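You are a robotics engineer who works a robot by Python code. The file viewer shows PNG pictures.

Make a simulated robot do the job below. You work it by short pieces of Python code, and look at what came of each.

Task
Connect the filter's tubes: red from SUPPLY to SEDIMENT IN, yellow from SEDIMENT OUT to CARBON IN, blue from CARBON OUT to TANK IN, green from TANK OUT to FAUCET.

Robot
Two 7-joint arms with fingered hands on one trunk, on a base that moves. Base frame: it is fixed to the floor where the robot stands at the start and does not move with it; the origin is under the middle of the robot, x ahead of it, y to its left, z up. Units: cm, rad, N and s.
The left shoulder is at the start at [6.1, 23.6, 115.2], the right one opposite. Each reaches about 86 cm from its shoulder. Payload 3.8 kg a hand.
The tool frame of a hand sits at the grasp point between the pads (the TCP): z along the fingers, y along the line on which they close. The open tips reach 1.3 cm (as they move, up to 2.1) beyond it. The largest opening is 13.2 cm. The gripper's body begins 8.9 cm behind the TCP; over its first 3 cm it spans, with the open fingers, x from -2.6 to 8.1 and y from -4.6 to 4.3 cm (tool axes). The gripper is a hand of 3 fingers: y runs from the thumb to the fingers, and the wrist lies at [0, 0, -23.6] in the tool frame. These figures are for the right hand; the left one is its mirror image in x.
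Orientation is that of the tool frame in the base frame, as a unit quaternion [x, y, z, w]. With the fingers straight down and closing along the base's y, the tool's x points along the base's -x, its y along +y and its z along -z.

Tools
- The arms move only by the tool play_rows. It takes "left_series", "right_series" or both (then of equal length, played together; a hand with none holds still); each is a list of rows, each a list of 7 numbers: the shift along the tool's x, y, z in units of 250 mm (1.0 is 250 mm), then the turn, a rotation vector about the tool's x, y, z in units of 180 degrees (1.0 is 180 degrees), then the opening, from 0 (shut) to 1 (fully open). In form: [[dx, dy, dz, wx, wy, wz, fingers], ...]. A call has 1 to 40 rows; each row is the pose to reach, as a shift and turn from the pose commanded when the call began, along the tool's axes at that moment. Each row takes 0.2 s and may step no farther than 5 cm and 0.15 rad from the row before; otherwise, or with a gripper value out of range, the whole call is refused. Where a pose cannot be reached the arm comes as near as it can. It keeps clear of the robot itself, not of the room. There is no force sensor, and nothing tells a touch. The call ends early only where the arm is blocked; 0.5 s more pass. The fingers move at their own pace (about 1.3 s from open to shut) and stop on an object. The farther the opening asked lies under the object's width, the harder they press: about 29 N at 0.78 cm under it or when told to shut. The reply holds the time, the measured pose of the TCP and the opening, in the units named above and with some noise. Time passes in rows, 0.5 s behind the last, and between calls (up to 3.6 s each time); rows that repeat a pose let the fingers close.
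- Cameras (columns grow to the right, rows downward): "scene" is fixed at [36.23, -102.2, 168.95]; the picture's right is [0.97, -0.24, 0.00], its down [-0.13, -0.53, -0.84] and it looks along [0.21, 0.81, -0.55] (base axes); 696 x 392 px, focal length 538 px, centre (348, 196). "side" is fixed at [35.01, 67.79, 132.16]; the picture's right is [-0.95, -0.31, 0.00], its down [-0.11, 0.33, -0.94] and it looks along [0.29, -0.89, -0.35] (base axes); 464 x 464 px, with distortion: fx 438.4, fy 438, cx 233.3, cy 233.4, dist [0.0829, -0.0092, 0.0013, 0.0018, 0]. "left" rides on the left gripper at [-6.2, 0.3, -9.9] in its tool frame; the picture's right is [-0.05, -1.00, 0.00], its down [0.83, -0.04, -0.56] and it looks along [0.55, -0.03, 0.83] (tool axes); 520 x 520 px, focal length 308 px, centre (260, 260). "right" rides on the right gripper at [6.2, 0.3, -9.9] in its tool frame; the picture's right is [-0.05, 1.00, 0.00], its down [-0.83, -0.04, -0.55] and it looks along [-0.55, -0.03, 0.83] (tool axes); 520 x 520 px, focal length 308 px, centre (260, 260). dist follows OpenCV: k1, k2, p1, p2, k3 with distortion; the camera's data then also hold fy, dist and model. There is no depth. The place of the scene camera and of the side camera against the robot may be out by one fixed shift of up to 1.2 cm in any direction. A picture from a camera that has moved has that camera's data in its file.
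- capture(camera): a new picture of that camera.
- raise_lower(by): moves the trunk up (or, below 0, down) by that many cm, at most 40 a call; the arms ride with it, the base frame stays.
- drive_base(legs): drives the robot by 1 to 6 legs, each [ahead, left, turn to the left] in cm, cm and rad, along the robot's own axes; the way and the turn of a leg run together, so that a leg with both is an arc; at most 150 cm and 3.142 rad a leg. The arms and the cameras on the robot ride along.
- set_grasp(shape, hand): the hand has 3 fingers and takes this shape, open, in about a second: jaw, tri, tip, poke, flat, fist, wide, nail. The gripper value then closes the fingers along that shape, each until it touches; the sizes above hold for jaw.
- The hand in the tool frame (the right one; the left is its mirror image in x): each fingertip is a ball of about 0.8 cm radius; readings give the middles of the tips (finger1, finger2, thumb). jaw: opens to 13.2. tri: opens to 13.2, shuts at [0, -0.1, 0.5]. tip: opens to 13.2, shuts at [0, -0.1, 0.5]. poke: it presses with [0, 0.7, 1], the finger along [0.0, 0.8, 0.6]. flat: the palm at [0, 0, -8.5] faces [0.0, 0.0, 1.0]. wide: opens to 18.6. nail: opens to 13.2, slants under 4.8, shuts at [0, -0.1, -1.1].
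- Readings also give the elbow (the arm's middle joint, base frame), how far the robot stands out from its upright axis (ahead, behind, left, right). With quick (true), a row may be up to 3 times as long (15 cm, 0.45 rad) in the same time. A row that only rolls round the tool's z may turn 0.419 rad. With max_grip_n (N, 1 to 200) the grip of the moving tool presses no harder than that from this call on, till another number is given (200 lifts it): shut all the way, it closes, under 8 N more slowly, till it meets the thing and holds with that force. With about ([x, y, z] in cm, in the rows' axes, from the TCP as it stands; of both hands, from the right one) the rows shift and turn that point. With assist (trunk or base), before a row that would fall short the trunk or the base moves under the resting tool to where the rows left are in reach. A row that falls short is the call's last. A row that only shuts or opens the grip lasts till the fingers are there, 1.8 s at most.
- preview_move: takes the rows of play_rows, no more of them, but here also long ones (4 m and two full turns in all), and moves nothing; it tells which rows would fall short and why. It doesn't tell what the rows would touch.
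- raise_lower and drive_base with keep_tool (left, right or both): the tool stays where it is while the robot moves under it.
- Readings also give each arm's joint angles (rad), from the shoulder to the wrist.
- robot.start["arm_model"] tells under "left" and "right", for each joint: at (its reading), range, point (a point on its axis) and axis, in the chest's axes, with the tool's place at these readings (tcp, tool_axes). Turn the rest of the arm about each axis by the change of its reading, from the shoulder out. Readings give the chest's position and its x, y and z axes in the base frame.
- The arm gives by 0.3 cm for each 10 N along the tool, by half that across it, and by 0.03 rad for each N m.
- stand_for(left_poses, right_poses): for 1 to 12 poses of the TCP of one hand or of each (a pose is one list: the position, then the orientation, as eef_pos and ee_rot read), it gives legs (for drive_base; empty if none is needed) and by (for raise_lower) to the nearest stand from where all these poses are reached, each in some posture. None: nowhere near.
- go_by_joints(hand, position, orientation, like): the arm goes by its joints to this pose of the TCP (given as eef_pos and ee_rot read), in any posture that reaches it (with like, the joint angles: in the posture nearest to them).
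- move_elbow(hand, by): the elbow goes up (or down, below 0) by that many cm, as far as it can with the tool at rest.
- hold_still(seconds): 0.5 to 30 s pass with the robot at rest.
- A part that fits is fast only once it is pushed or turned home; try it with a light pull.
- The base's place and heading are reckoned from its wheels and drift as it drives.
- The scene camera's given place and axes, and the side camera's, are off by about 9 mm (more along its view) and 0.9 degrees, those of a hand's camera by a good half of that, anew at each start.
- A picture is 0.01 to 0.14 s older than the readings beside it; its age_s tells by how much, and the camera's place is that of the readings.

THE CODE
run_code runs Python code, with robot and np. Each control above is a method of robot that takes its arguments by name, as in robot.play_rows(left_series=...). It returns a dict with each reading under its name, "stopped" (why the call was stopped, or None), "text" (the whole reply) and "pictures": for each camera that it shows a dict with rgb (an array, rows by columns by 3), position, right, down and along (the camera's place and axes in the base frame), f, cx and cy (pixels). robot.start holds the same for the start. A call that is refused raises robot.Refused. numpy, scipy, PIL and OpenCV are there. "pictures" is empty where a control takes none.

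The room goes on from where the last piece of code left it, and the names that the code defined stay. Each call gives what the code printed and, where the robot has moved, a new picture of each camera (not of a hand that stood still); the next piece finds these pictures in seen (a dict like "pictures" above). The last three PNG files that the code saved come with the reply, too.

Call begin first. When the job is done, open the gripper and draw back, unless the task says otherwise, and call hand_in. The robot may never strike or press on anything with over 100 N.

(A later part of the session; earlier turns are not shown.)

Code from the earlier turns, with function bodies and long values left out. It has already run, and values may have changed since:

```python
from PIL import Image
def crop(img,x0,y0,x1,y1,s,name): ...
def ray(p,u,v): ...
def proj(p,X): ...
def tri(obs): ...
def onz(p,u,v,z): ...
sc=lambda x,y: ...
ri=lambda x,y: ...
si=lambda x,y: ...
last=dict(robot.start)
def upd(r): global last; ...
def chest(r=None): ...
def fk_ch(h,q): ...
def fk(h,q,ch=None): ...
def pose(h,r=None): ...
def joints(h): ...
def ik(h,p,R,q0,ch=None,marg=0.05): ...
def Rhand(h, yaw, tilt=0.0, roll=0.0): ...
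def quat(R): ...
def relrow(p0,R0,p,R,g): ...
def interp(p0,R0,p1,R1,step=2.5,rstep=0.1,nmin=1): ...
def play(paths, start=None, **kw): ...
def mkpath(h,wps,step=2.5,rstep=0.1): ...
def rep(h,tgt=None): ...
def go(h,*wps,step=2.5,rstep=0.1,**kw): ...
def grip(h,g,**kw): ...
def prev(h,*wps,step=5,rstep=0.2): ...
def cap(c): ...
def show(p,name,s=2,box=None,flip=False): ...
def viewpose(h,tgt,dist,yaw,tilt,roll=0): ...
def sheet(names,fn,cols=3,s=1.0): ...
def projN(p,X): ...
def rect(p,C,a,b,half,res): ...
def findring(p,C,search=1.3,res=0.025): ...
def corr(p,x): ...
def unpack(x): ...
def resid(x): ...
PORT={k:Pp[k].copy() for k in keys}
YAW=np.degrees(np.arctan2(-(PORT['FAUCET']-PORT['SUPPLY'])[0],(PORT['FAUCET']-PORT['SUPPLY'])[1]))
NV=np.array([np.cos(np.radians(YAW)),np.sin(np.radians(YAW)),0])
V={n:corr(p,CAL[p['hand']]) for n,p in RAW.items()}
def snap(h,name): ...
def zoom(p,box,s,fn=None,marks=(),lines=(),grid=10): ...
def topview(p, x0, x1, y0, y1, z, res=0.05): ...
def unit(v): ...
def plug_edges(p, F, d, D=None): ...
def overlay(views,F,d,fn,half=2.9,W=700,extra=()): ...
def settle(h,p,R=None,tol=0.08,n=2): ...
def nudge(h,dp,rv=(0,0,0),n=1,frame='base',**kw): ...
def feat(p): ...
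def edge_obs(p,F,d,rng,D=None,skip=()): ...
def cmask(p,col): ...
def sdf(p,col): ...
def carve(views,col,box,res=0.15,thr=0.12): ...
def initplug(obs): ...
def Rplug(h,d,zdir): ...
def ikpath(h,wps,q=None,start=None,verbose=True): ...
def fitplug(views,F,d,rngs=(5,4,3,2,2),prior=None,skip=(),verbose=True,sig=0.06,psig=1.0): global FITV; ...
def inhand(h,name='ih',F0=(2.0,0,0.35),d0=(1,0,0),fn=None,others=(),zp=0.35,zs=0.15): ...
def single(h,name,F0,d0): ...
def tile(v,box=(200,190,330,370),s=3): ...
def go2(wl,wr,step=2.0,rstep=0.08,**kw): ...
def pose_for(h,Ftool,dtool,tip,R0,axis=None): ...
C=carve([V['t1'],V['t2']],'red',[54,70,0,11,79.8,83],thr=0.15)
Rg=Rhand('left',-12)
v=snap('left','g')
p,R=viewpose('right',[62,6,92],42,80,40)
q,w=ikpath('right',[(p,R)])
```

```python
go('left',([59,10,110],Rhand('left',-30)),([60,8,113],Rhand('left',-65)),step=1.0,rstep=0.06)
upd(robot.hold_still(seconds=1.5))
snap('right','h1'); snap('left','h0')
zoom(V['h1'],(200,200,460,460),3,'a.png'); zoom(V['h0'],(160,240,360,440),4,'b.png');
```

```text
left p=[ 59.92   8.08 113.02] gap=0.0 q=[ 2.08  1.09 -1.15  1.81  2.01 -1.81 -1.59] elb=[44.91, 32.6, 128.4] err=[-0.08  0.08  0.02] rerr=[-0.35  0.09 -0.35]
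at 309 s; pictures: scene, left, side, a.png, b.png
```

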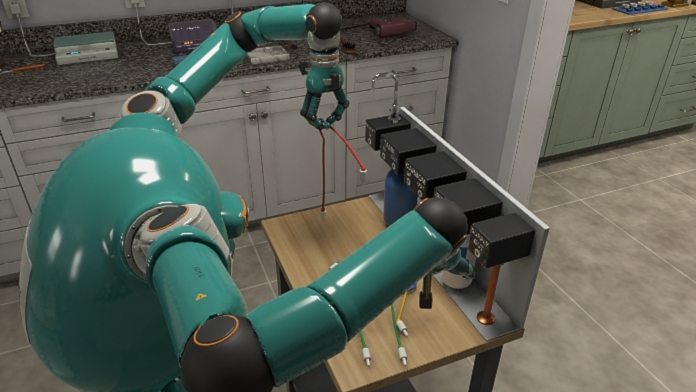

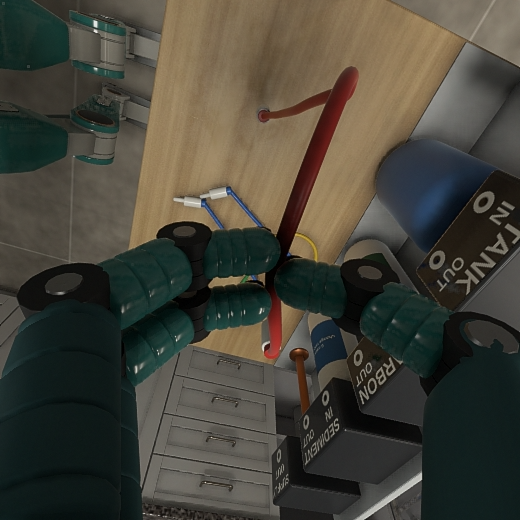

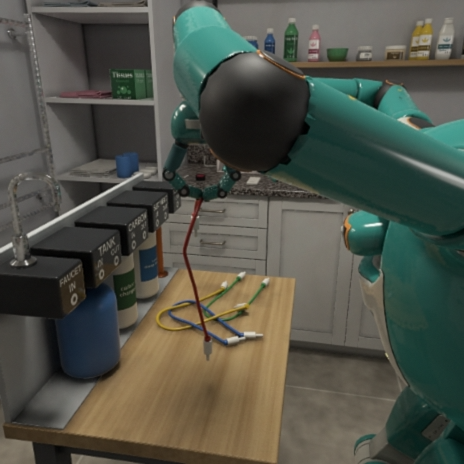

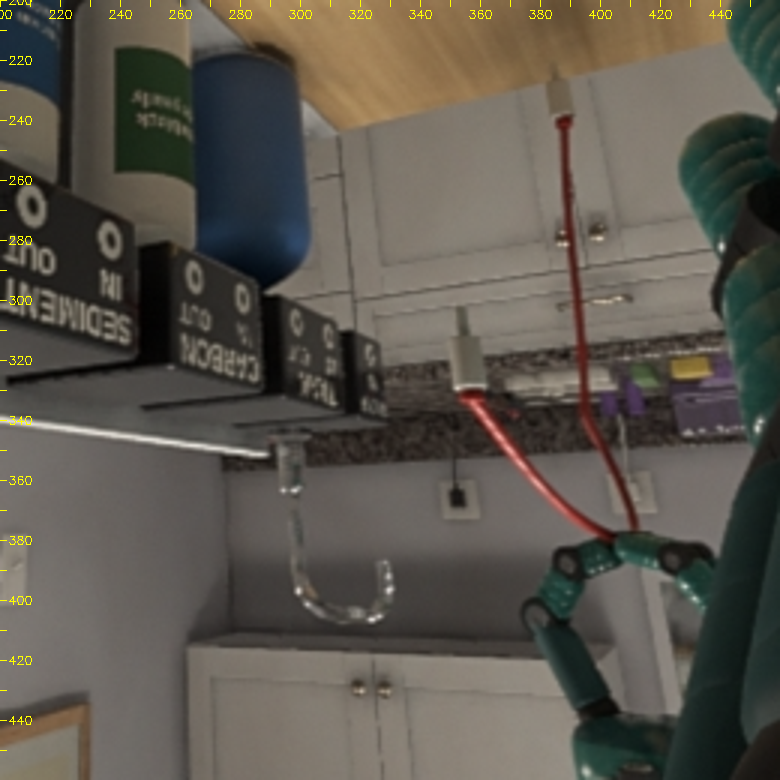

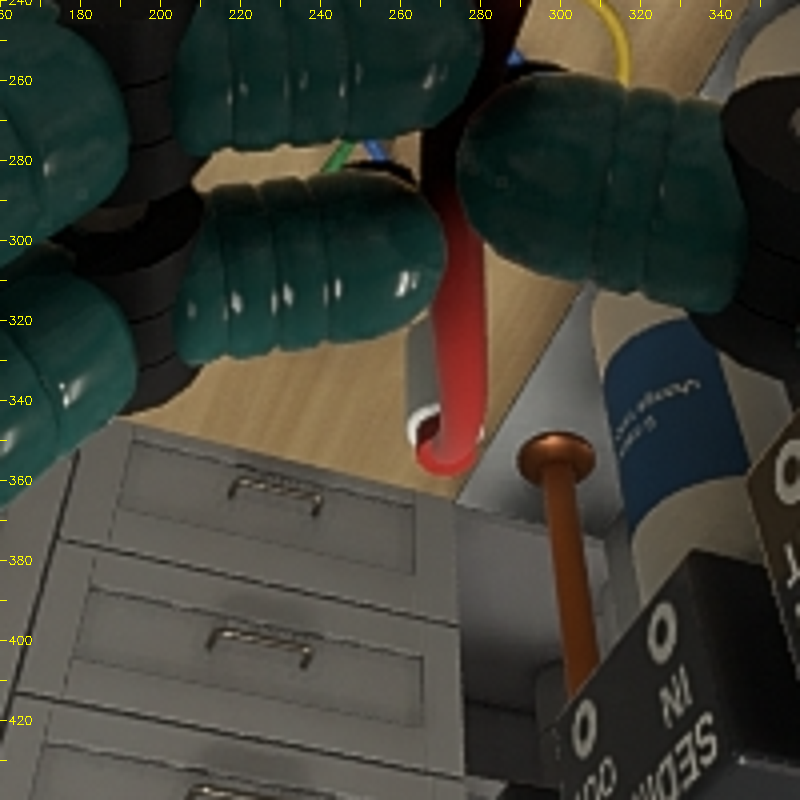

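```python
B,e=tri([(V['h1'],356.5,333.5),(V['h0'],271,352)]); print(B,e)
d=np.array([0,0,-1.]); F=B+3.05*d
def hz(psi,dip=0): return np.array([np.cos(np.radians(psi))*np.cos(np.radians(dip)),np.sin(np.radians(psi))*np.cos(np.radians(dip)),-np.sin(np.radians(dip))])
Rg=Rplug('right',d,hz(80)); tp=F-1.5*d-0.4*Rg[:,2]
wr=[([64,-26,104],Rhand('right',20,0,45)),(tp-14*Rg[:,2]+[0,0,2],Rhand('right',-10,0,70)),(tp-12*Rg[:,2],Rg),(tp-5*Rg[:,2],Rg),(tp,Rg),(tp+[0,-10,10],Rhand('right',-10,0,60)),(PORT['SUPPLY']-6*NV,Rhand('right',YAW,0,15))]
print(wr[0][1][:,2],wr[1][1][:,2])
q,w=ikpath('right',wr)
```

```text
[ 65.85  -2.24 107.27] [0.09, 0.09]
[-0.24  0.66 -0.71] [ 0.16  0.93 -0.34]
  ik [ 64. -26. 104.] q [ 2.06  1.63 -1.82  1.87  2.65 -1.15 -1.46] e 0.00 worst 0.00 elbow [ 46.04 -59.09 126.35] wrist [ 69.71 -41.71 120.71]
  ik [ 63.35 -16.42 107.72] q [ 1.37  1.74 -1.13  2.3   2.81 -0.35 -1.23] e 0.01 worst 0.02 elbow [ 42.7  -62.26 121.95] wrist [ 59.5  -38.28 115.81]
  ik [ 63.7  -14.46 105.72] q [ 0.58  1.32 -0.45  2.22  2.81 -0.35  0.04] e 0.00 worst 0.02 elbow [ 42.28 -62.11 106.16] wrist [ 59.6  -37.73 105.73]
  ik [ 64.92  -7.56 105.72] q [ 0.91  1.22 -0.77  2.19  2.73 -0.16  0.11] e 0.00 worst 0.02 elbow [ 48.46 -58.07 106.06] wrist [ 60.81 -30.84 105.73]
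  ik [ 65.78  -2.64 105.72] q [ 1.11  1.12 -0.95  2.14  2.72 -0.05  0.13] e 0.00 worst 0.02 elbow [ 52.44 -54.35 106.4 ] wrist [ 61.68 -25.91 105.73]
  ik [ 65.78 -12.64 115.72] q [ 1.59  1.54 -0.92  2.14  2.18 -0.7  -0.34] e 0.00 worst 0.02 elbow [ 48.37 -58.76 122.28] wrist [ 62.23 -32.79 127.54]
  ik [ 75.72 -29.02 100.55] q [ 1.67  1.32 -1.16  1.58  1.92 -1.49 -0.91] e 0.00 worst 0.02 elbow [ 53.71 -54.15 120.49] wrist [ 76.56 -35.08 123.37]
at 309 s; pictures: none, as the robot has not moved
```

```python
for psi in [100,112]:
    Rg=Rplug('right',d,hz(psi)); tp=F-1.5*d-0.4*Rg[:,2]
    wr=[([66,-26,106],Rhand('right',35,0,45)),(tp-13*Rg[:,2]+[0,0,1],Rhand('right',psi-90,0,70)),(tp-11*Rg[:,2],Rg),(tp,Rg),(tp+[0,-10,10],Rhand('right',10,0,60)),(PORT['SUPPLY']-6*NV,Rhand('right',YAW,0,15))]
    print(psi); q,w=ikpath('right',wr); prev('right',*wr,step=8,rstep=0.3)
```

```text
100
  ik [ 66. -26. 106.] q [ 2.07  1.45 -1.79  1.61  2.7  -1.42 -1.66] e 0.00 worst 0.00 elbow [ 50.46 -55.4  126.81] wrist [ 75.58 -39.69 122.7 ]
  ik [ 68.18 -15.44 106.72] q [ 1.41  1.42 -1.11  1.81  2.81 -0.9  -1.4 ] e 0.00 worst 0.00 elbow [ 50.48 -57.9  117.24] wrist [ 72.03 -37.31 114.8 ]
  ik [ 67.83 -13.47 105.72] q [ 0.94  1.15 -0.64  1.75  2.81 -0.92  0.06] e 0.00 worst 0.00 elbow [ 49.66 -56.68 105.14] wrist [ 71.94 -36.74 105.73]
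  ik [ 65.92  -2.64 105.72] q [ 1.11  0.98 -0.81  1.81  2.68 -0.65  0.16] e 0.00 worst 0.00 elbow [ 53.97 -51.07 103.86] wrist [ 70.03 -25.91 105.73]
  ik [ 65.92 -12.64 115.72] q [ 1.36  1.23 -0.55  1.84  2.28 -1.17 -0.68] e 0.00 worst 0.00 elbow [ 53.69 -54.72 114.72] wrist [ 69.47 -32.79 127.54]
  ik [ 75.72 -29.02 100.55] q [ 1.49  1.25 -0.88  1.57  1.8  -1.62 -0.88] e 0.00 worst 0.00 elbow [ 54.3  -53.96 116.88] wrist [ 76.56 -35.08 123.37]
every row is in reach
right fingertips at the last pose, as now bent (base frame): [[73.5, -21.9, 102.0], [75.9, -21.6, 102.0], [76.7, -36.1, 98.3]]
112
  ik [ 66. -26. 106.] q [ 2.07  1.45 -1.79  1.61  2.7  -1.42 -1.66] e 0.00 worst 0.00 elbow [ 50.46 -55.4  126.81] wrist [ 75.58 -39.69 122.7 ]
  ik [ 70.87 -14.67 106.72] q [ 1.52  1.22 -1.16  1.47  2.81 -1.23 -1.49] e 0.00 worst 0.00 elbow [ 55.11 -52.96 116.02] wrist [ 79.19 -35.26 114.8 ]
  ik [ 70.12 -12.81 105.72] q [ 1.14  1.01 -0.75  1.42  2.81 -1.26  0.04] e 0.00 worst 0.00 elbow [ 54.26 -51.56 105.41] wrist [ 78.98 -34.72 105.73]
  ik [ 66.    -2.61 105.72] q [ 1.2   0.88 -0.83  1.59  2.73 -0.97  0.11] e 0.00 worst 0.00 elbow [ 56.06 -47.73 104.06] wrist [ 74.86 -24.52 105.73]
  ik [ 66.   -12.61 115.72] q [ 1.36  1.22 -0.54  1.84  2.28 -1.17 -0.67] e 0.00 worst 0.00 elbow [ 53.78 -54.61 114.55] wrist [ 69.55 -32.77 127.54]
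  ik [ 75.72 -29.02 100.55] q [ 1.49  1.25 -0.88  1.57  1.8  -1.63 -0.88] e 0.00 worst 0.00 elbow [ 54.31 -53.95 116.77] wrist [ 76.56 -35.08 123.37]
every row is in reach
right fingertips at the last pose, as now bent (base frame): [[73.5, -21.9, 102.0], [75.9, -21.6, 102.0], [76.7, -36.1, 98.3]]
at 309 s; pictures: scene, side
```

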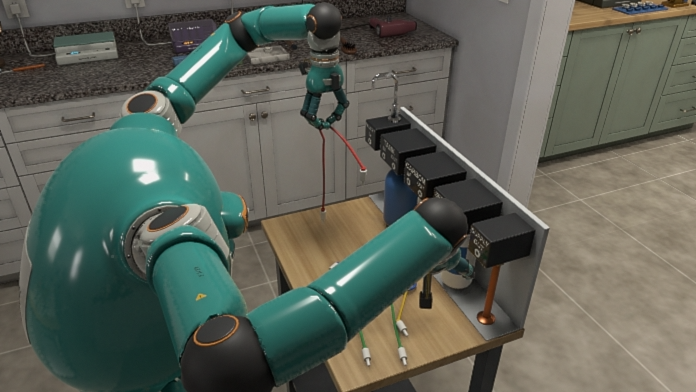

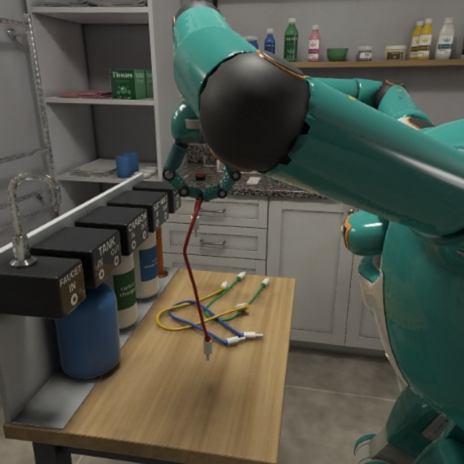

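```python
grip('right',4.0/13.2)
psi=97; Rg=Rplug('right',d,hz(psi)); tp=F-1.5*d-0.4*Rg[:,2]
go('right',([65,-26,106],Rhand('right',35,0,45)),(tp-12*Rg[:,2]+[-1,0,1],Rhand('right',psi-90,0,70)),rstep=0.12)
snap('right','h2')
go('right',(tp-11*Rg[:,2],Rg),(tp-5*Rg[:,2],Rg),rstep=0.12)
snap('right','h3')
vs=[V['h3'],V['h2'],V['h0']]
F,d=fitplug(vs,F,d,rngs=(8,6,4,3,2,2),sig=0.08,prior=lambda F,d:[d[0]/0.05,d[1]/0.05]); overlay(FITV,F,d,'a.png',W=500); print(d)
```

```text
right gap 3.74 [[1.15, 2.7, 0.48], [-1.11, 2.64, 0.52], [-0.03, -2.76, 0.38]]
right p=[ 66.31 -14.46 106.84] gap=3.92 q=[ 1.55  1.52 -1.24  1.97  2.88 -0.74 -1.39] elb=[49.47, -58.87, 119.13] err=[-0.05  0.09  0.12] rerr=[-0.25  0.25 -0.38]
right p=[ 66.49  -7.74 105.58] gap=3.92 q=[ 0.96  1.05 -0.61  1.88  2.61 -0.71  0.24] elb=[51.26, -54.62, 101.81] err=[-0.02 -0.14 -0.14] rerr=[0.23 0.01 0.11]
fit F [ 66.01  -2.48 104.31] yaw -60.5 pitch -87.4 n [23, 31, 16] med px 0.22 off [-0.01  0.04  0.02 -0.05  0.04  0.04]
[ 0.02 -0.04 -1.  ]
at 319 s; pictures: scene, right, side, a.png
```

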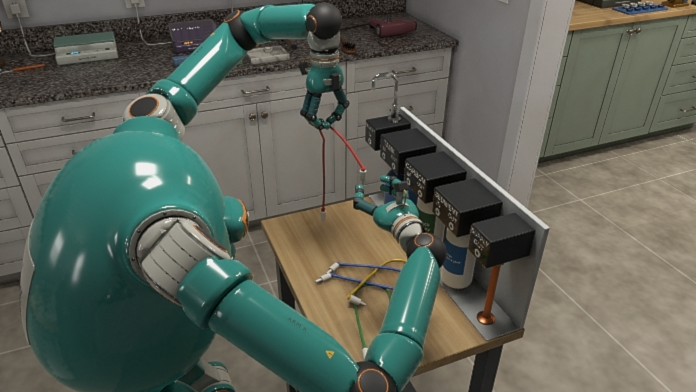

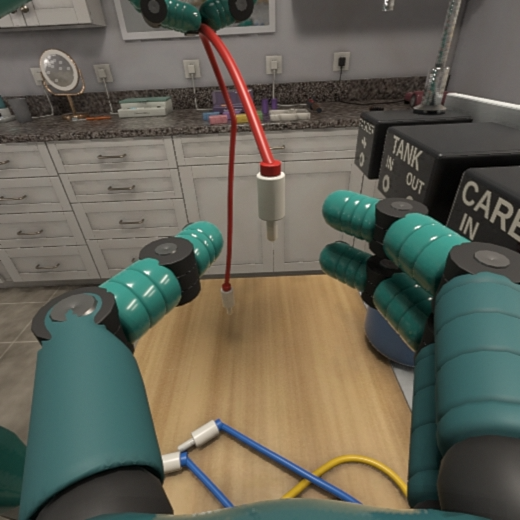

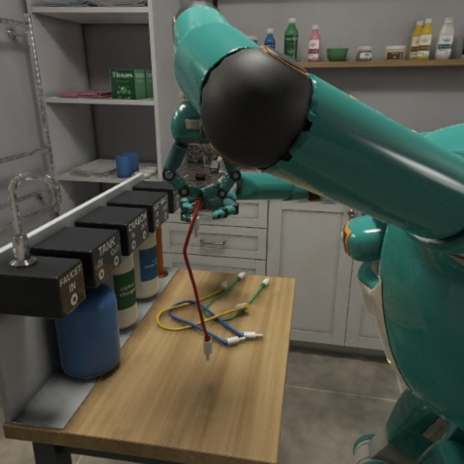

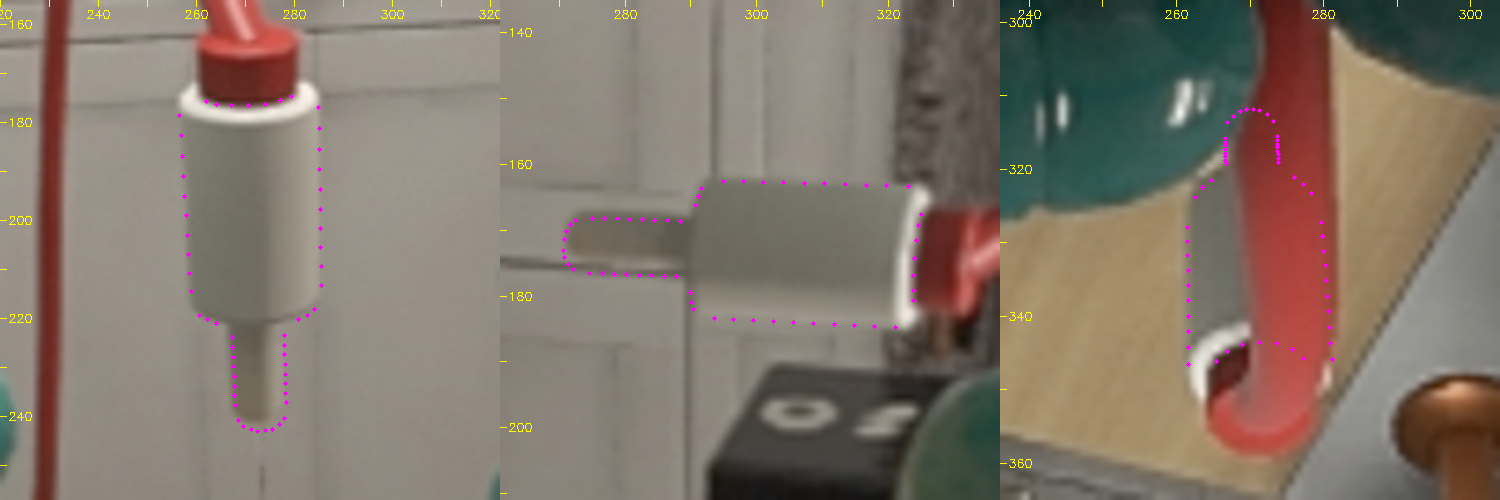

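```python
d=np.array([0,0,-1.]); Rg=Rplug('right',d,hz(psi)); tp=F-1.5*d-0.42*Rg[:,2]
go('right',(tp-1.5*Rg[:,2],Rg),step=1.0); settle('right',tp,Rg)
upd(robot.hold_still(seconds=0.5))
snap('right','h5'); snap('left','h6'); p,R=pose('right')
F,d=fitplug([V['h5'],V['h2'],V['h6']],F,d,rngs=(8,6,4,3,2,2),sig=[0.01,0.08,0.08],prior=lambda F,d:[d[0]/0.03,d[1]/0.03]); overlay([FITV[0],FITV[2]],F,d,'a.png',half=4,W=700,extra=[p+R@np.array(t) for t in last['right_fingertips']])
print('in tool',R.T@(F-p),R.T@d)
```

```text
right p=[ 66.2   -4.33 105.7 ] gap=3.92 q=[ 0.99  0.94 -0.59  1.89  2.42 -0.69  0.39] elb=[52.33, -51.71, 99.83] err=[-0.04  0.06 -0.11] rerr=[-0.21 -0.24  0.11]
right p=[ 66.02  -2.87 105.86] gap=3.92 q=[ 1.02  0.92 -0.62  1.89  2.39 -0.64  0.42] elb=[52.81, -50.93, 99.48] err=[-0.04  0.03  0.05] rerr=[-0.08  0.4  -0.29]
fit F [ 65.96  -2.43 104.22] yaw -55.3 pitch -88.1 n [23, 30, 13] med px 0.22 off [ 0.   -0.   -0.05 -0.1   0.05  0.06]
in tool [-1.66 -0.01  0.44] [-1.    0.02 -0.03]
at 323 s; pictures: scene, right, side, a.png
```

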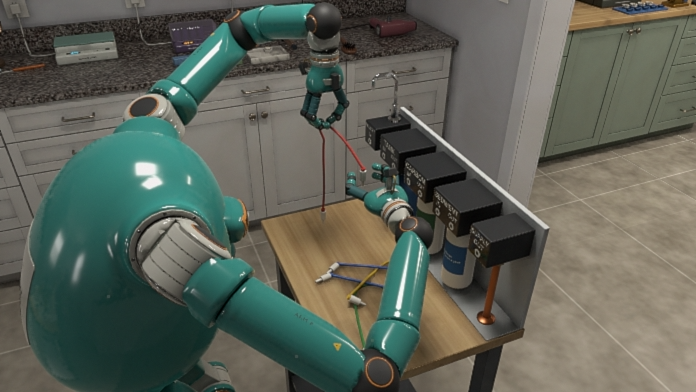

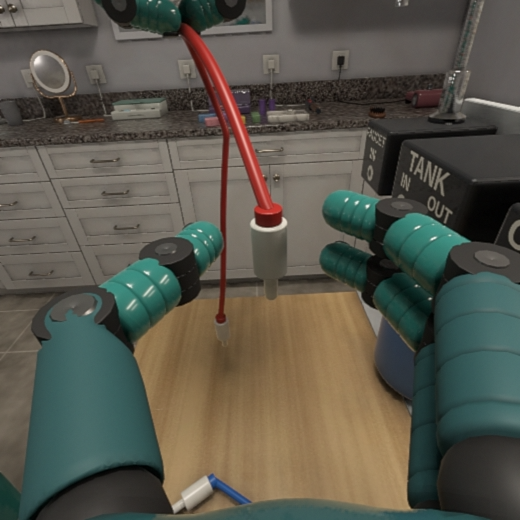

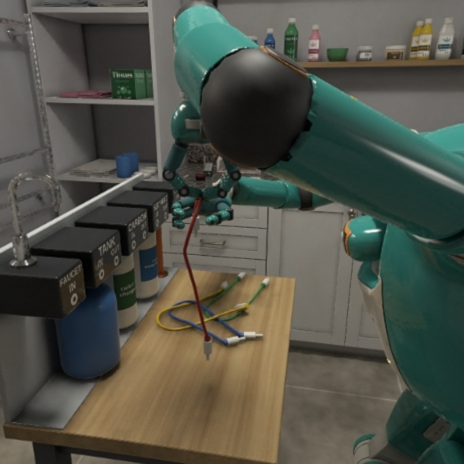

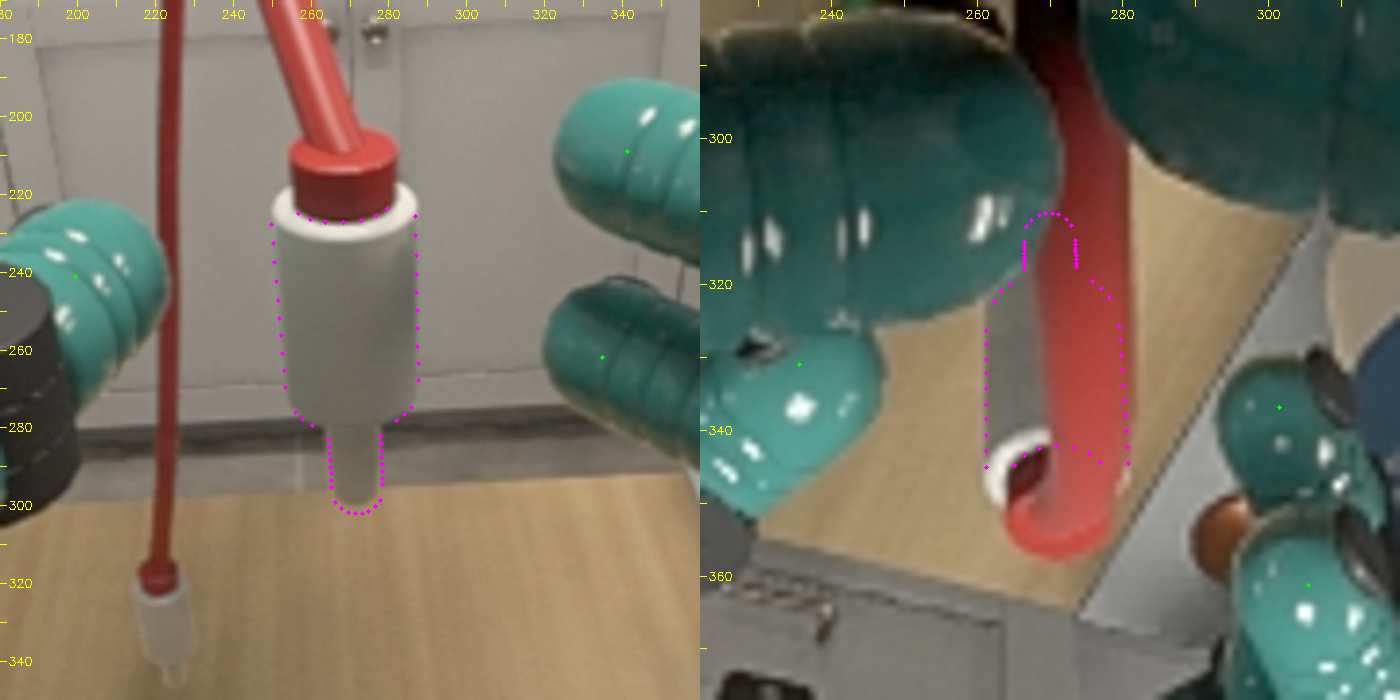

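```python
def single(h,name,F0,d0,zs=0.12,rngs=(5,4,3,2,2)):
    p,R=pose(h); v=snap(h,name); F0=np.array(F0,float); d0=unit(d0)
    los=unit(p+R@F0-v['position'])
    F,d=fitplug([v],p+R@F0,R@d0,rngs=rngs,sig=0.01,verbose=False,prior=lambda F,d:[(F-(p+R@F0))@los/zs,(R.T@d-d0)[2]/0.1])
    Ft,dt=R.T@(F-p),R.T@d; print(h,'in tool F',Ft,'yaw %.1f pitch %.1f'%(np.degrees(np.arctan2(dt[1],abs(dt[0]))),-np.degrees(np.arcsin(dt[2]))),'tip px',projN(v,F+1.6*d),'gap',last[h+'_finger_gap'],last[h+'_fingertips'])
    return F,d,Ft,dt
nudge('right',[-0.25,0,0],frame='tool'); ims=[]; bx=(200,160,340,330)
F,d,Ft,dt=single('right','x',(-1.42,0,0.44),(-1,0,0)); tile(V['x'],bx)
grip('right',2.1/13.2)
grip('right',0,max_grip_n=6); upd(robot.hold_still(seconds=1))
F,d,Ft,dt=single('right','x',Ft,dt); tile(V['x'],bx)
grip('right',0,max_grip_n=14); upd(robot.hold_still(seconds=2))
F,d,Ft,dt=single('right','x',Ft,dt); tile(V['x'],bx)
Image.fromarray(np.hstack(ims)).save('a.png')
```

```text
right moved [ 0.12 -0.03 -0.14] now [ 66.16  -2.9  105.74] gap 3.92
right in tool F [-1.51 -0.13  0.48] yaw 0.9 pitch 4.3 tip px [272.22 299.71] gap 3.92 [[1.26, 2.8, 0.44], [-1.23, 2.79, 0.43], [0.04, -2.94, 0.44]]
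right gap 1.86 [[1.2, 1.35, 0.4], [-1.24, 1.48, 0.34], [0.01, -1.41, 0.15]]
right gap 0.95 [[1.23, 1.32, 0.5], [-1.27, 1.13, 0.64], [-0.01, -1.41, 0.39]]
right in tool F [-1.55 -0.25  0.43] yaw -5.7 pitch 7.6 tip px [265.45 302.13] gap 0.87 [[1.2, 1.16, 0.52], [-1.27, 1.13, 0.64], [-0.01, -1.41, 0.39]]
right gap 0.87 [[1.2, 1.16, 0.52], [-1.19, 1.22, 0.55], [-0.01, -1.41, 0.39]]
right in tool F [-1.57 -0.26  0.41] yaw -6.2 pitch 8.9 tip px [265.09 303.36] gap 0.92 [[1.2, 1.16, 0.52], [-1.19, 1.22, 0.55], [-0.01, -1.41, 0.39]]
at 330 s; pictures: scene, right, side, a.png
```

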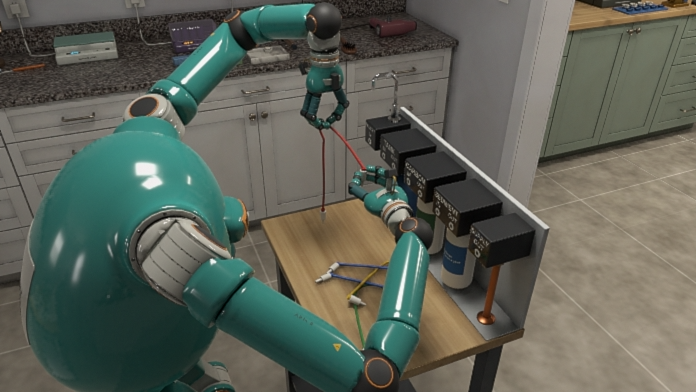

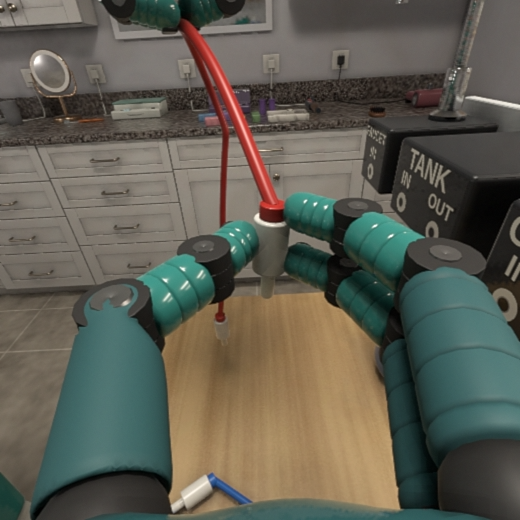

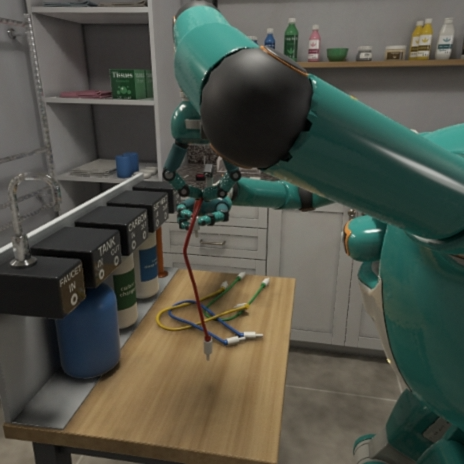

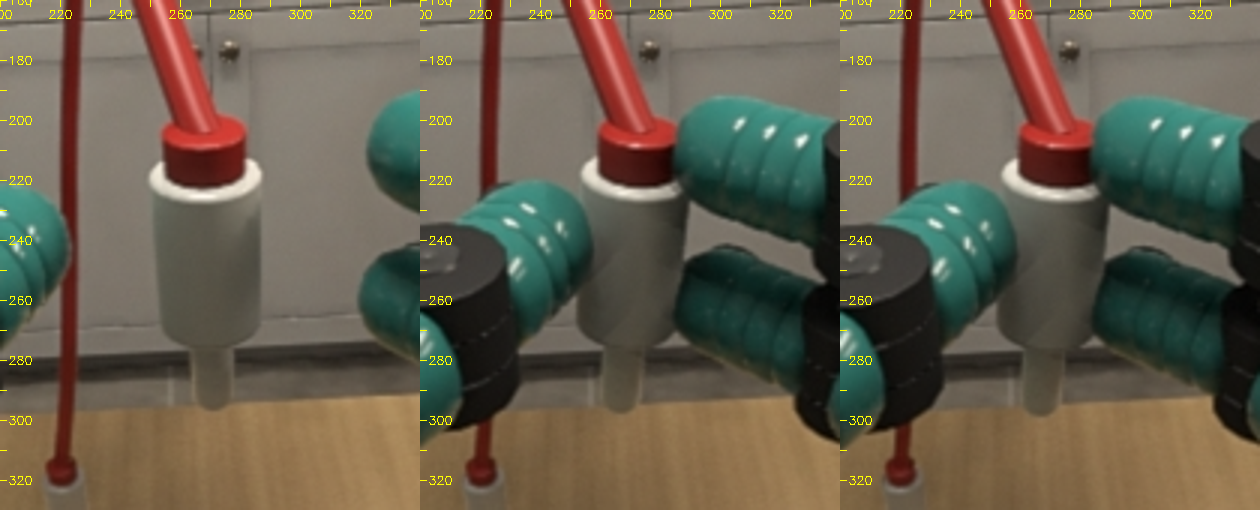

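```python
Rr=Rhand('right',YAW,0,25)
tl=([60,7,123],Rhand('left',-65)); 
pr,_=pose('right'); pl,_=pose('left')
tr=(np.array([67.5,-3.0,117.5]),Rr)
ikpath('right',[tr]); ikpath('left',[tl])
go2(tl,tr,step=1.0,rstep=0.05)
F,d,Ft,dt=single('right','x',Ft,dt); zoom(V['x'],bx,5,'a.png');
```

```text
ik [ 67.5  -3.  117.5] q [ 2.    0.79 -0.86  1.47  1.91 -1.67 -0.3 ] e 0.00 worst 0.00 elbow [ 60.7  -37.38 123.82] wrist [ 68.88 -12.89 138.92]
  ik [ 60.   7. 123.] q [ 2.38  1.04 -1.23  1.55  2.15 -1.96 -1.65] e 0.00 worst 0.00 elbow [ 44.46  29.18 133.92] wrist [ 60.     7.01 146.64]
left p=[ 60.11   7.07 123.09] gap=0.0 q=[ 2.43  1.05 -1.34  1.55  2.19 -1.91 -1.7 ] elb=[43.46, 29.13, 135.41] err=[0.11 0.07 0.09] rerr=[ 0.12  0.19 -0.19]
right p=[ 67.48  -2.94 117.43] gap=0.93 q=[ 1.97  0.79 -0.84  1.47  1.9  -1.67 -0.31] elb=[60.9, -37.35, 123.43] err=[-0.02  0.06 -0.07] rerr=[0.36 0.13 0.06]
right in tool F [-1.53 -0.28  0.41] yaw -4.7 pitch 4.9 tip px [267.01 299.  ] gap 0.93 [[1.2, 1.16, 0.52], [-1.24, 1.1, 0.54], [-0.01, -1.41, 0.39]]
at 339 s; pictures: scene, right, left, side, a.png
```

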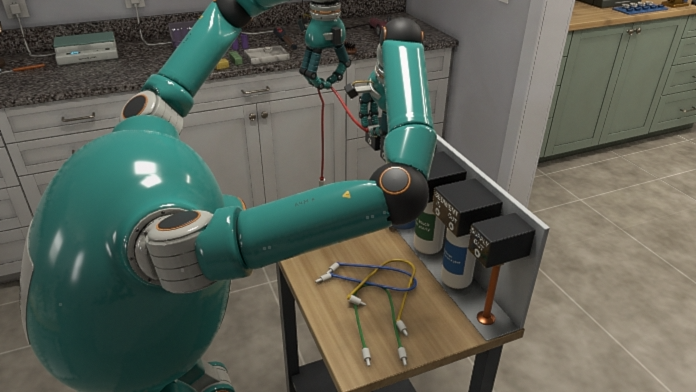

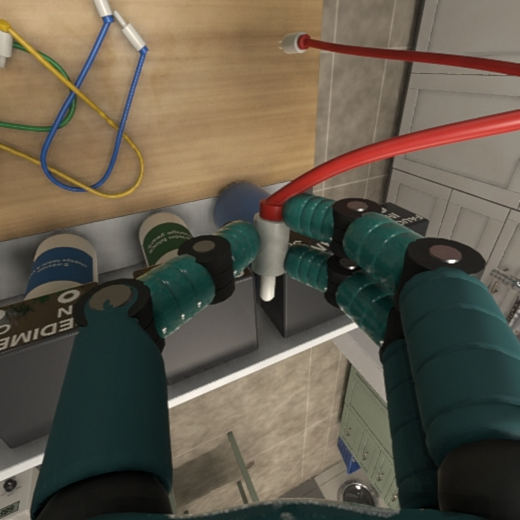

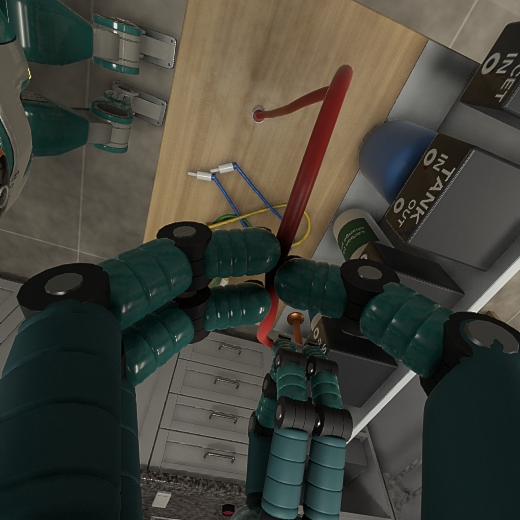

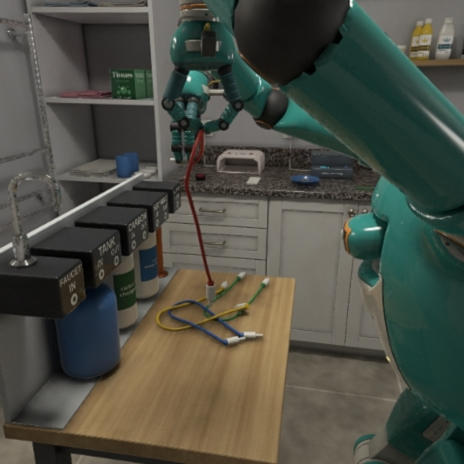

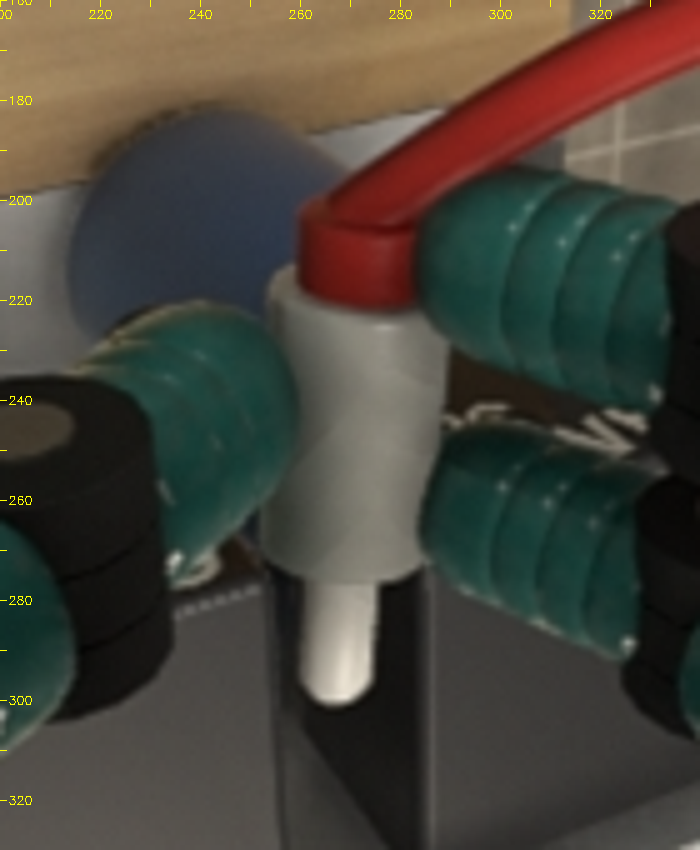

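```python
tr=(np.array([66,-4,127.]),Rhand('right',YAW,0,30)); tl=([58,3,119.5],Rhand('left',-50,25))
ikpath('right',[tr]); ikpath('left',[tl])
go2(([58,5,124],Rhand('left',-55,15)),tr,step=1.0,rstep=0.05)
go('left',tl,step=1.0)
grip('left',0.3)
go('left',([56,12,121],Rhand('left',-55,20)))
upd(robot.hold_still(seconds=2))
F,d,Ft,dt=single('right','x',Ft,dt)
```

```text
ik [ 66.  -4. 127.] q [ 2.11  0.8  -0.76  1.33  1.99 -1.76 -0.3 ] e 0.00 worst 0.00 elbow [ 59.3  -36.87 128.06] wrist [ 67.63 -15.7  147.47]
  ik [ 58.    3.  119.5] q [ 2.35  1.32 -1.26  2.02  2.13 -1.37 -1.27] e 0.00 worst 0.00 elbow [ 38.35  36.17 132.63] wrist [ 51.58  10.66 140.92]
left p=[ 57.97   4.97 124.07] gap=0.0 q=[ 2.46  1.22 -1.29  1.76  2.24 -1.66 -1.45] elb=[39.48, 33.2, 135.04] err=[-0.03 -0.03  0.07] rerr=[ 0.06 -0.45  0.01]
right p=[ 66.06  -3.97 127.07] gap=0.02 q=[ 2.14  0.8  -0.77  1.32  2.   -1.77 -0.3 ] elb=[59.08, -36.89, 128.1] err=[0.06 0.03 0.07] rerr=[-0.23 -0.37  0.03]
left p=[ 57.88   3.01 119.44] gap=0.0 q=[ 2.4   1.33 -1.31  2.03  2.14 -1.36 -1.28] elb=[38.05, 36.35, 132.81] err=[-0.12  0.01 -0.06] rerr=[-0.03 -0.09  0.19]
left gap 3.85 [[-1.22, 2.84, -0.97], [1.18, 2.84, -0.96], [-0.02, -2.93, -1.18]]
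left p=[ 55.96  11.92 120.93] gap=3.86 q=[ 2.36  1.51 -1.27  1.95  2.25 -1.58 -1.57] elb=[33.95, 39.62, 131.06] err=[-0.04 -0.08 -0.07] rerr=[-0.04  0.16  0.07]
right in tool F [-1.69 -0.15  0.3 ] yaw -14.5 pitch 5.4 tip px [263.  303.6] gap 0.02 [[1.17, 0.31, 0.4], [-1.18, 0.21, 0.35], [-0.03, -0.22, 0.24]]
at 351 s; pictures: scene, right, left, side
```

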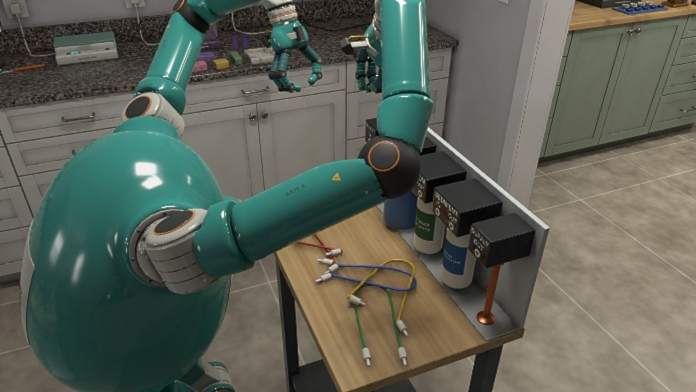

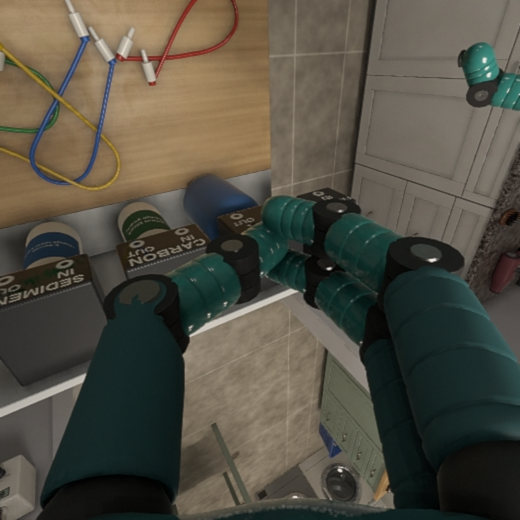

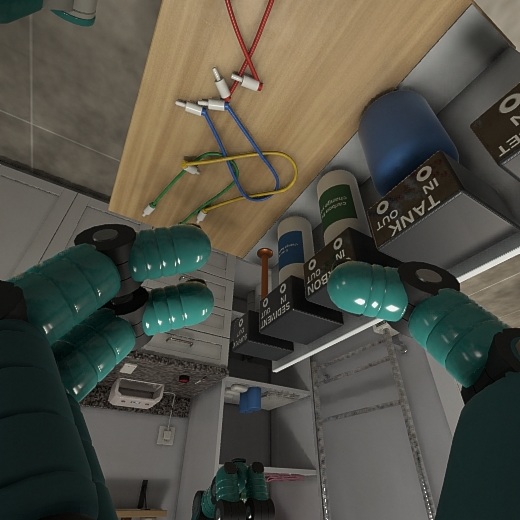

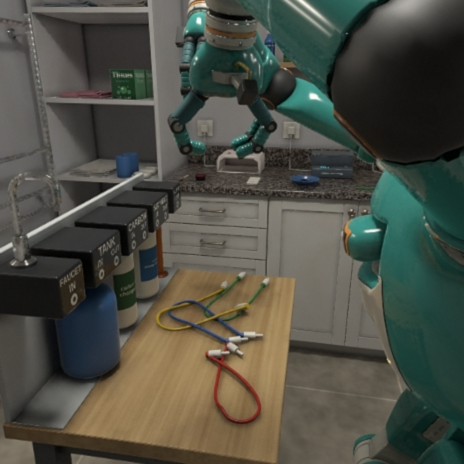

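```python
grip('right',4/13.2)
go('right',([62,-24,116],Rhand('right',30,10,15)))
grip('left',1.9/13.2)
go('left',([55,12,106],Rhand('left',-60,0)),([55,12,96],Rhand('left',-80,0)))
snap('left','t1')
go('left',([52,10,95],Rhand('left',-10,-5)))
snap('left','t2')
Image.fromarray(np.hstack([topview(V['t1'],43,70,-6,26,80.4,0.045),topview(V['t2'],43,70,-6,26,80.4,0.045)])).save('b.png')
```

```text
right gap 3.94 [[1.18, 2.79, 0.51], [-1.18, 2.83, 0.51], [0.08, -2.93, 0.41]]
right p=[ 62.1  -23.96 115.95] gap=3.95 q=[ 1.76  1.38 -0.64  1.96  2.1  -1.77 -0.74] elb=[52.51, -54.9, 122.64] err=[ 0.1   0.04 -0.05] rerr=[ 0.27 -0.1   0.17]
left gap 1.93 [[-1.22, 1.69, -1.13], [1.15, 1.69, -1.11], [-0.04, -1.88, -1.21]]
left p=[54.92 11.73 95.93] gap=1.9 q=[ 2.05  1.32 -1.54  2.25  1.81 -1.37 -1.77] elb=[41.34, 37.8, 125.09] err=[-0.08 -0.27 -0.07] rerr=[0.   0.   0.14]
left p=[52.13 10.16 94.98] gap=1.9 q=[ 2.1   1.25 -1.63  2.28  1.88 -1.33 -0.51] elb=[42.87, 36.83, 125.81] err=[ 0.13  0.16 -0.02] rerr=[-0.2   0.2  -0.21]
at 362 s; pictures: scene, right, left, side, b.png
```

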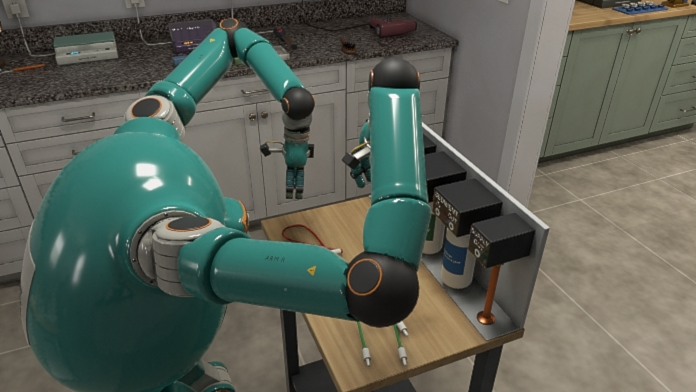

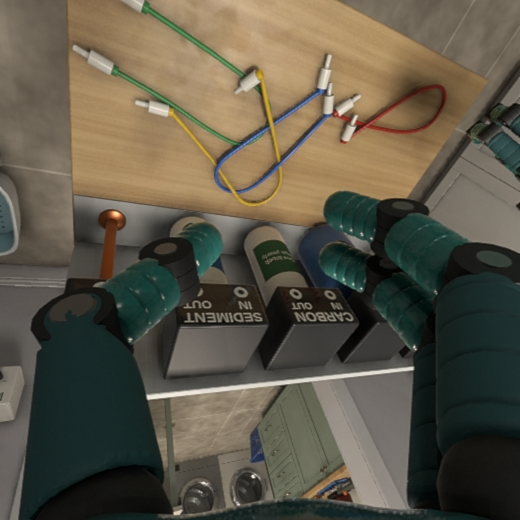

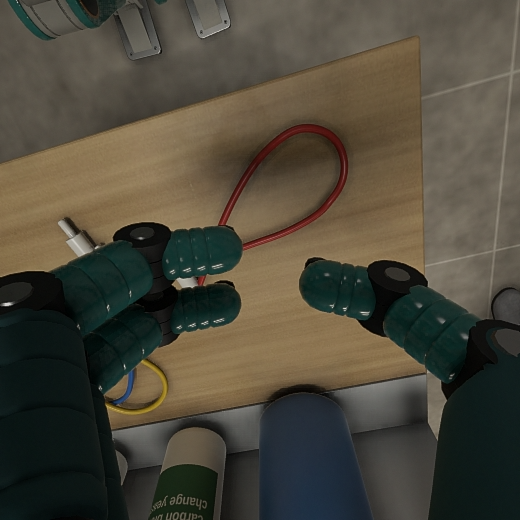

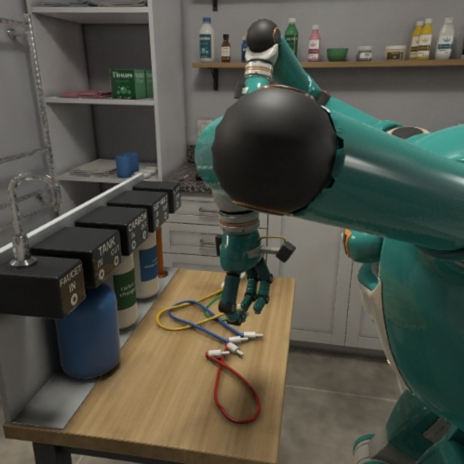

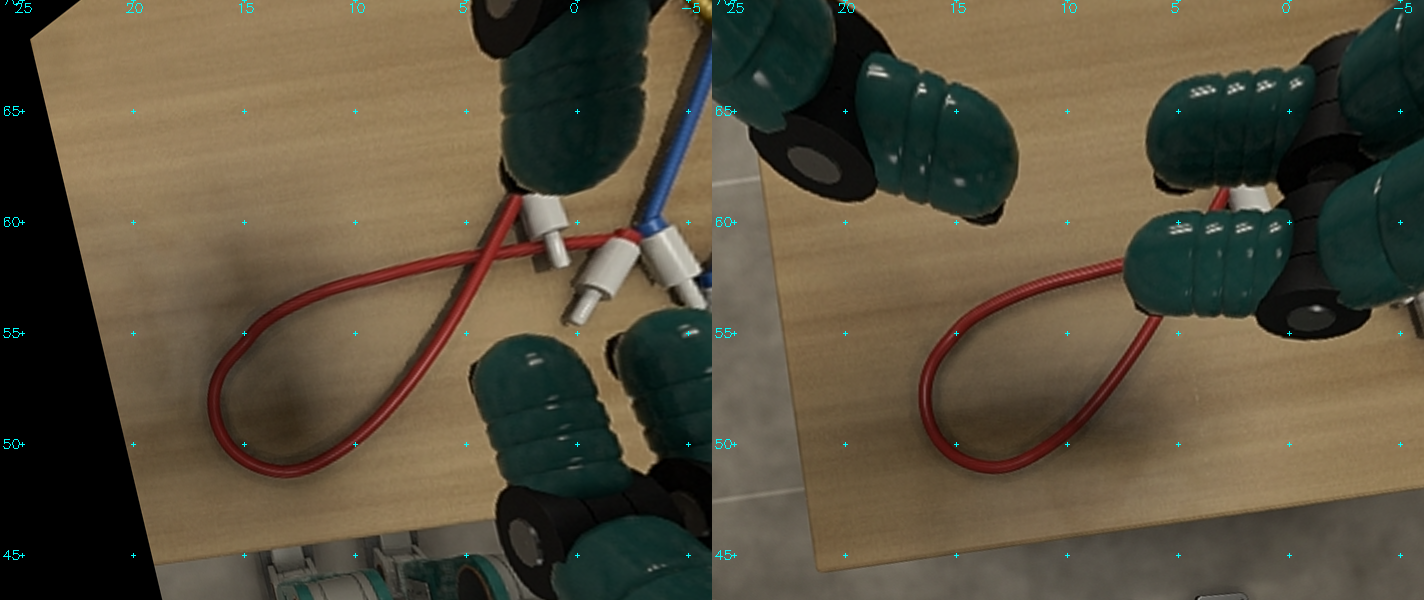

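```python
def pinch(h,xy,yaw,zt=79.78,f=6,lift=3.2):
    Rg=Rhand(h,yaw); x,y=xy
    go(h,([x,y,zt+5],Rg),rstep=0.12); go(h,([x,y,zt+0.9],Rg),step=1.0)
    go(h,([x,y,zt],Rg),step=0.4)
    grip(h,0,max_grip_n=f)
    if lift: nudge(h,[0,0,lift],n=4); print(last[h+'_fingertips'])
def tipgap(h):
    t=np.array(last[h+'_fingertips']); return (t[0,1]+t[1,1])/2-t[2,1]
pinch('left',(50.7,9.45),-45)
print(tipgap('left'))
if tipgap('left')>1.2:
    go('left',([55,12,92],Rhand('left',-50)),([58,12,110],Rhand('left',-65)),step=1.0)
    upd(robot.hold_still(seconds=1.5)); print(tipgap('left'))
```

```text
left p=[50.7   9.44 84.86] gap=1.9 q=[ 1.91  1.18 -1.75  2.39  1.45 -1.17 -0.87] elb=[45.05, 36.35, 120.68] err=[ 0.   -0.01  0.08] rerr=[ 0.12 -0.3   0.23]
left p=[50.6   9.45 80.69] gap=1.9 q=[ 1.81  1.11 -1.79  2.35  1.31 -1.13 -0.84] elb=[46.09, 35.74, 117.41] err=[-0.1   0.    0.01] rerr=[ 0.11 -0.04  0.08]
left p=[50.81  9.48 79.85] gap=1.9 q=[ 1.79  1.11 -1.8   2.33  1.3  -1.12 -0.85] elb=[46.68, 35.95, 116.78] err=[0.11 0.03 0.07] rerr=[-0.17  0.19 -0.18]
left gap 0.0 [[-1.24, 0.42, -0.93], [1.15, 0.52, -0.89], [0.0, -1.47, -1.05]]
left moved [-0.03 -0.01  3.15] now [50.73  9.47 82.95] gap 0.0
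[[-1.22, 0.61, -1.01], [1.25, 0.62, -1.0], [-0.03, -1.09, -1.1]]
1.705
left p=[ 57.91  12.06 110.  ] gap=0.0 q=[ 2.28  1.29 -1.48  1.97  2.08 -1.62 -1.69] elb=[40.37, 35.78, 130.93] err=[-0.09  0.06  0.  ] rerr=[-0.06 -0.1   0.  ]
1.705
at 377 s; pictures: scene, left, side
```

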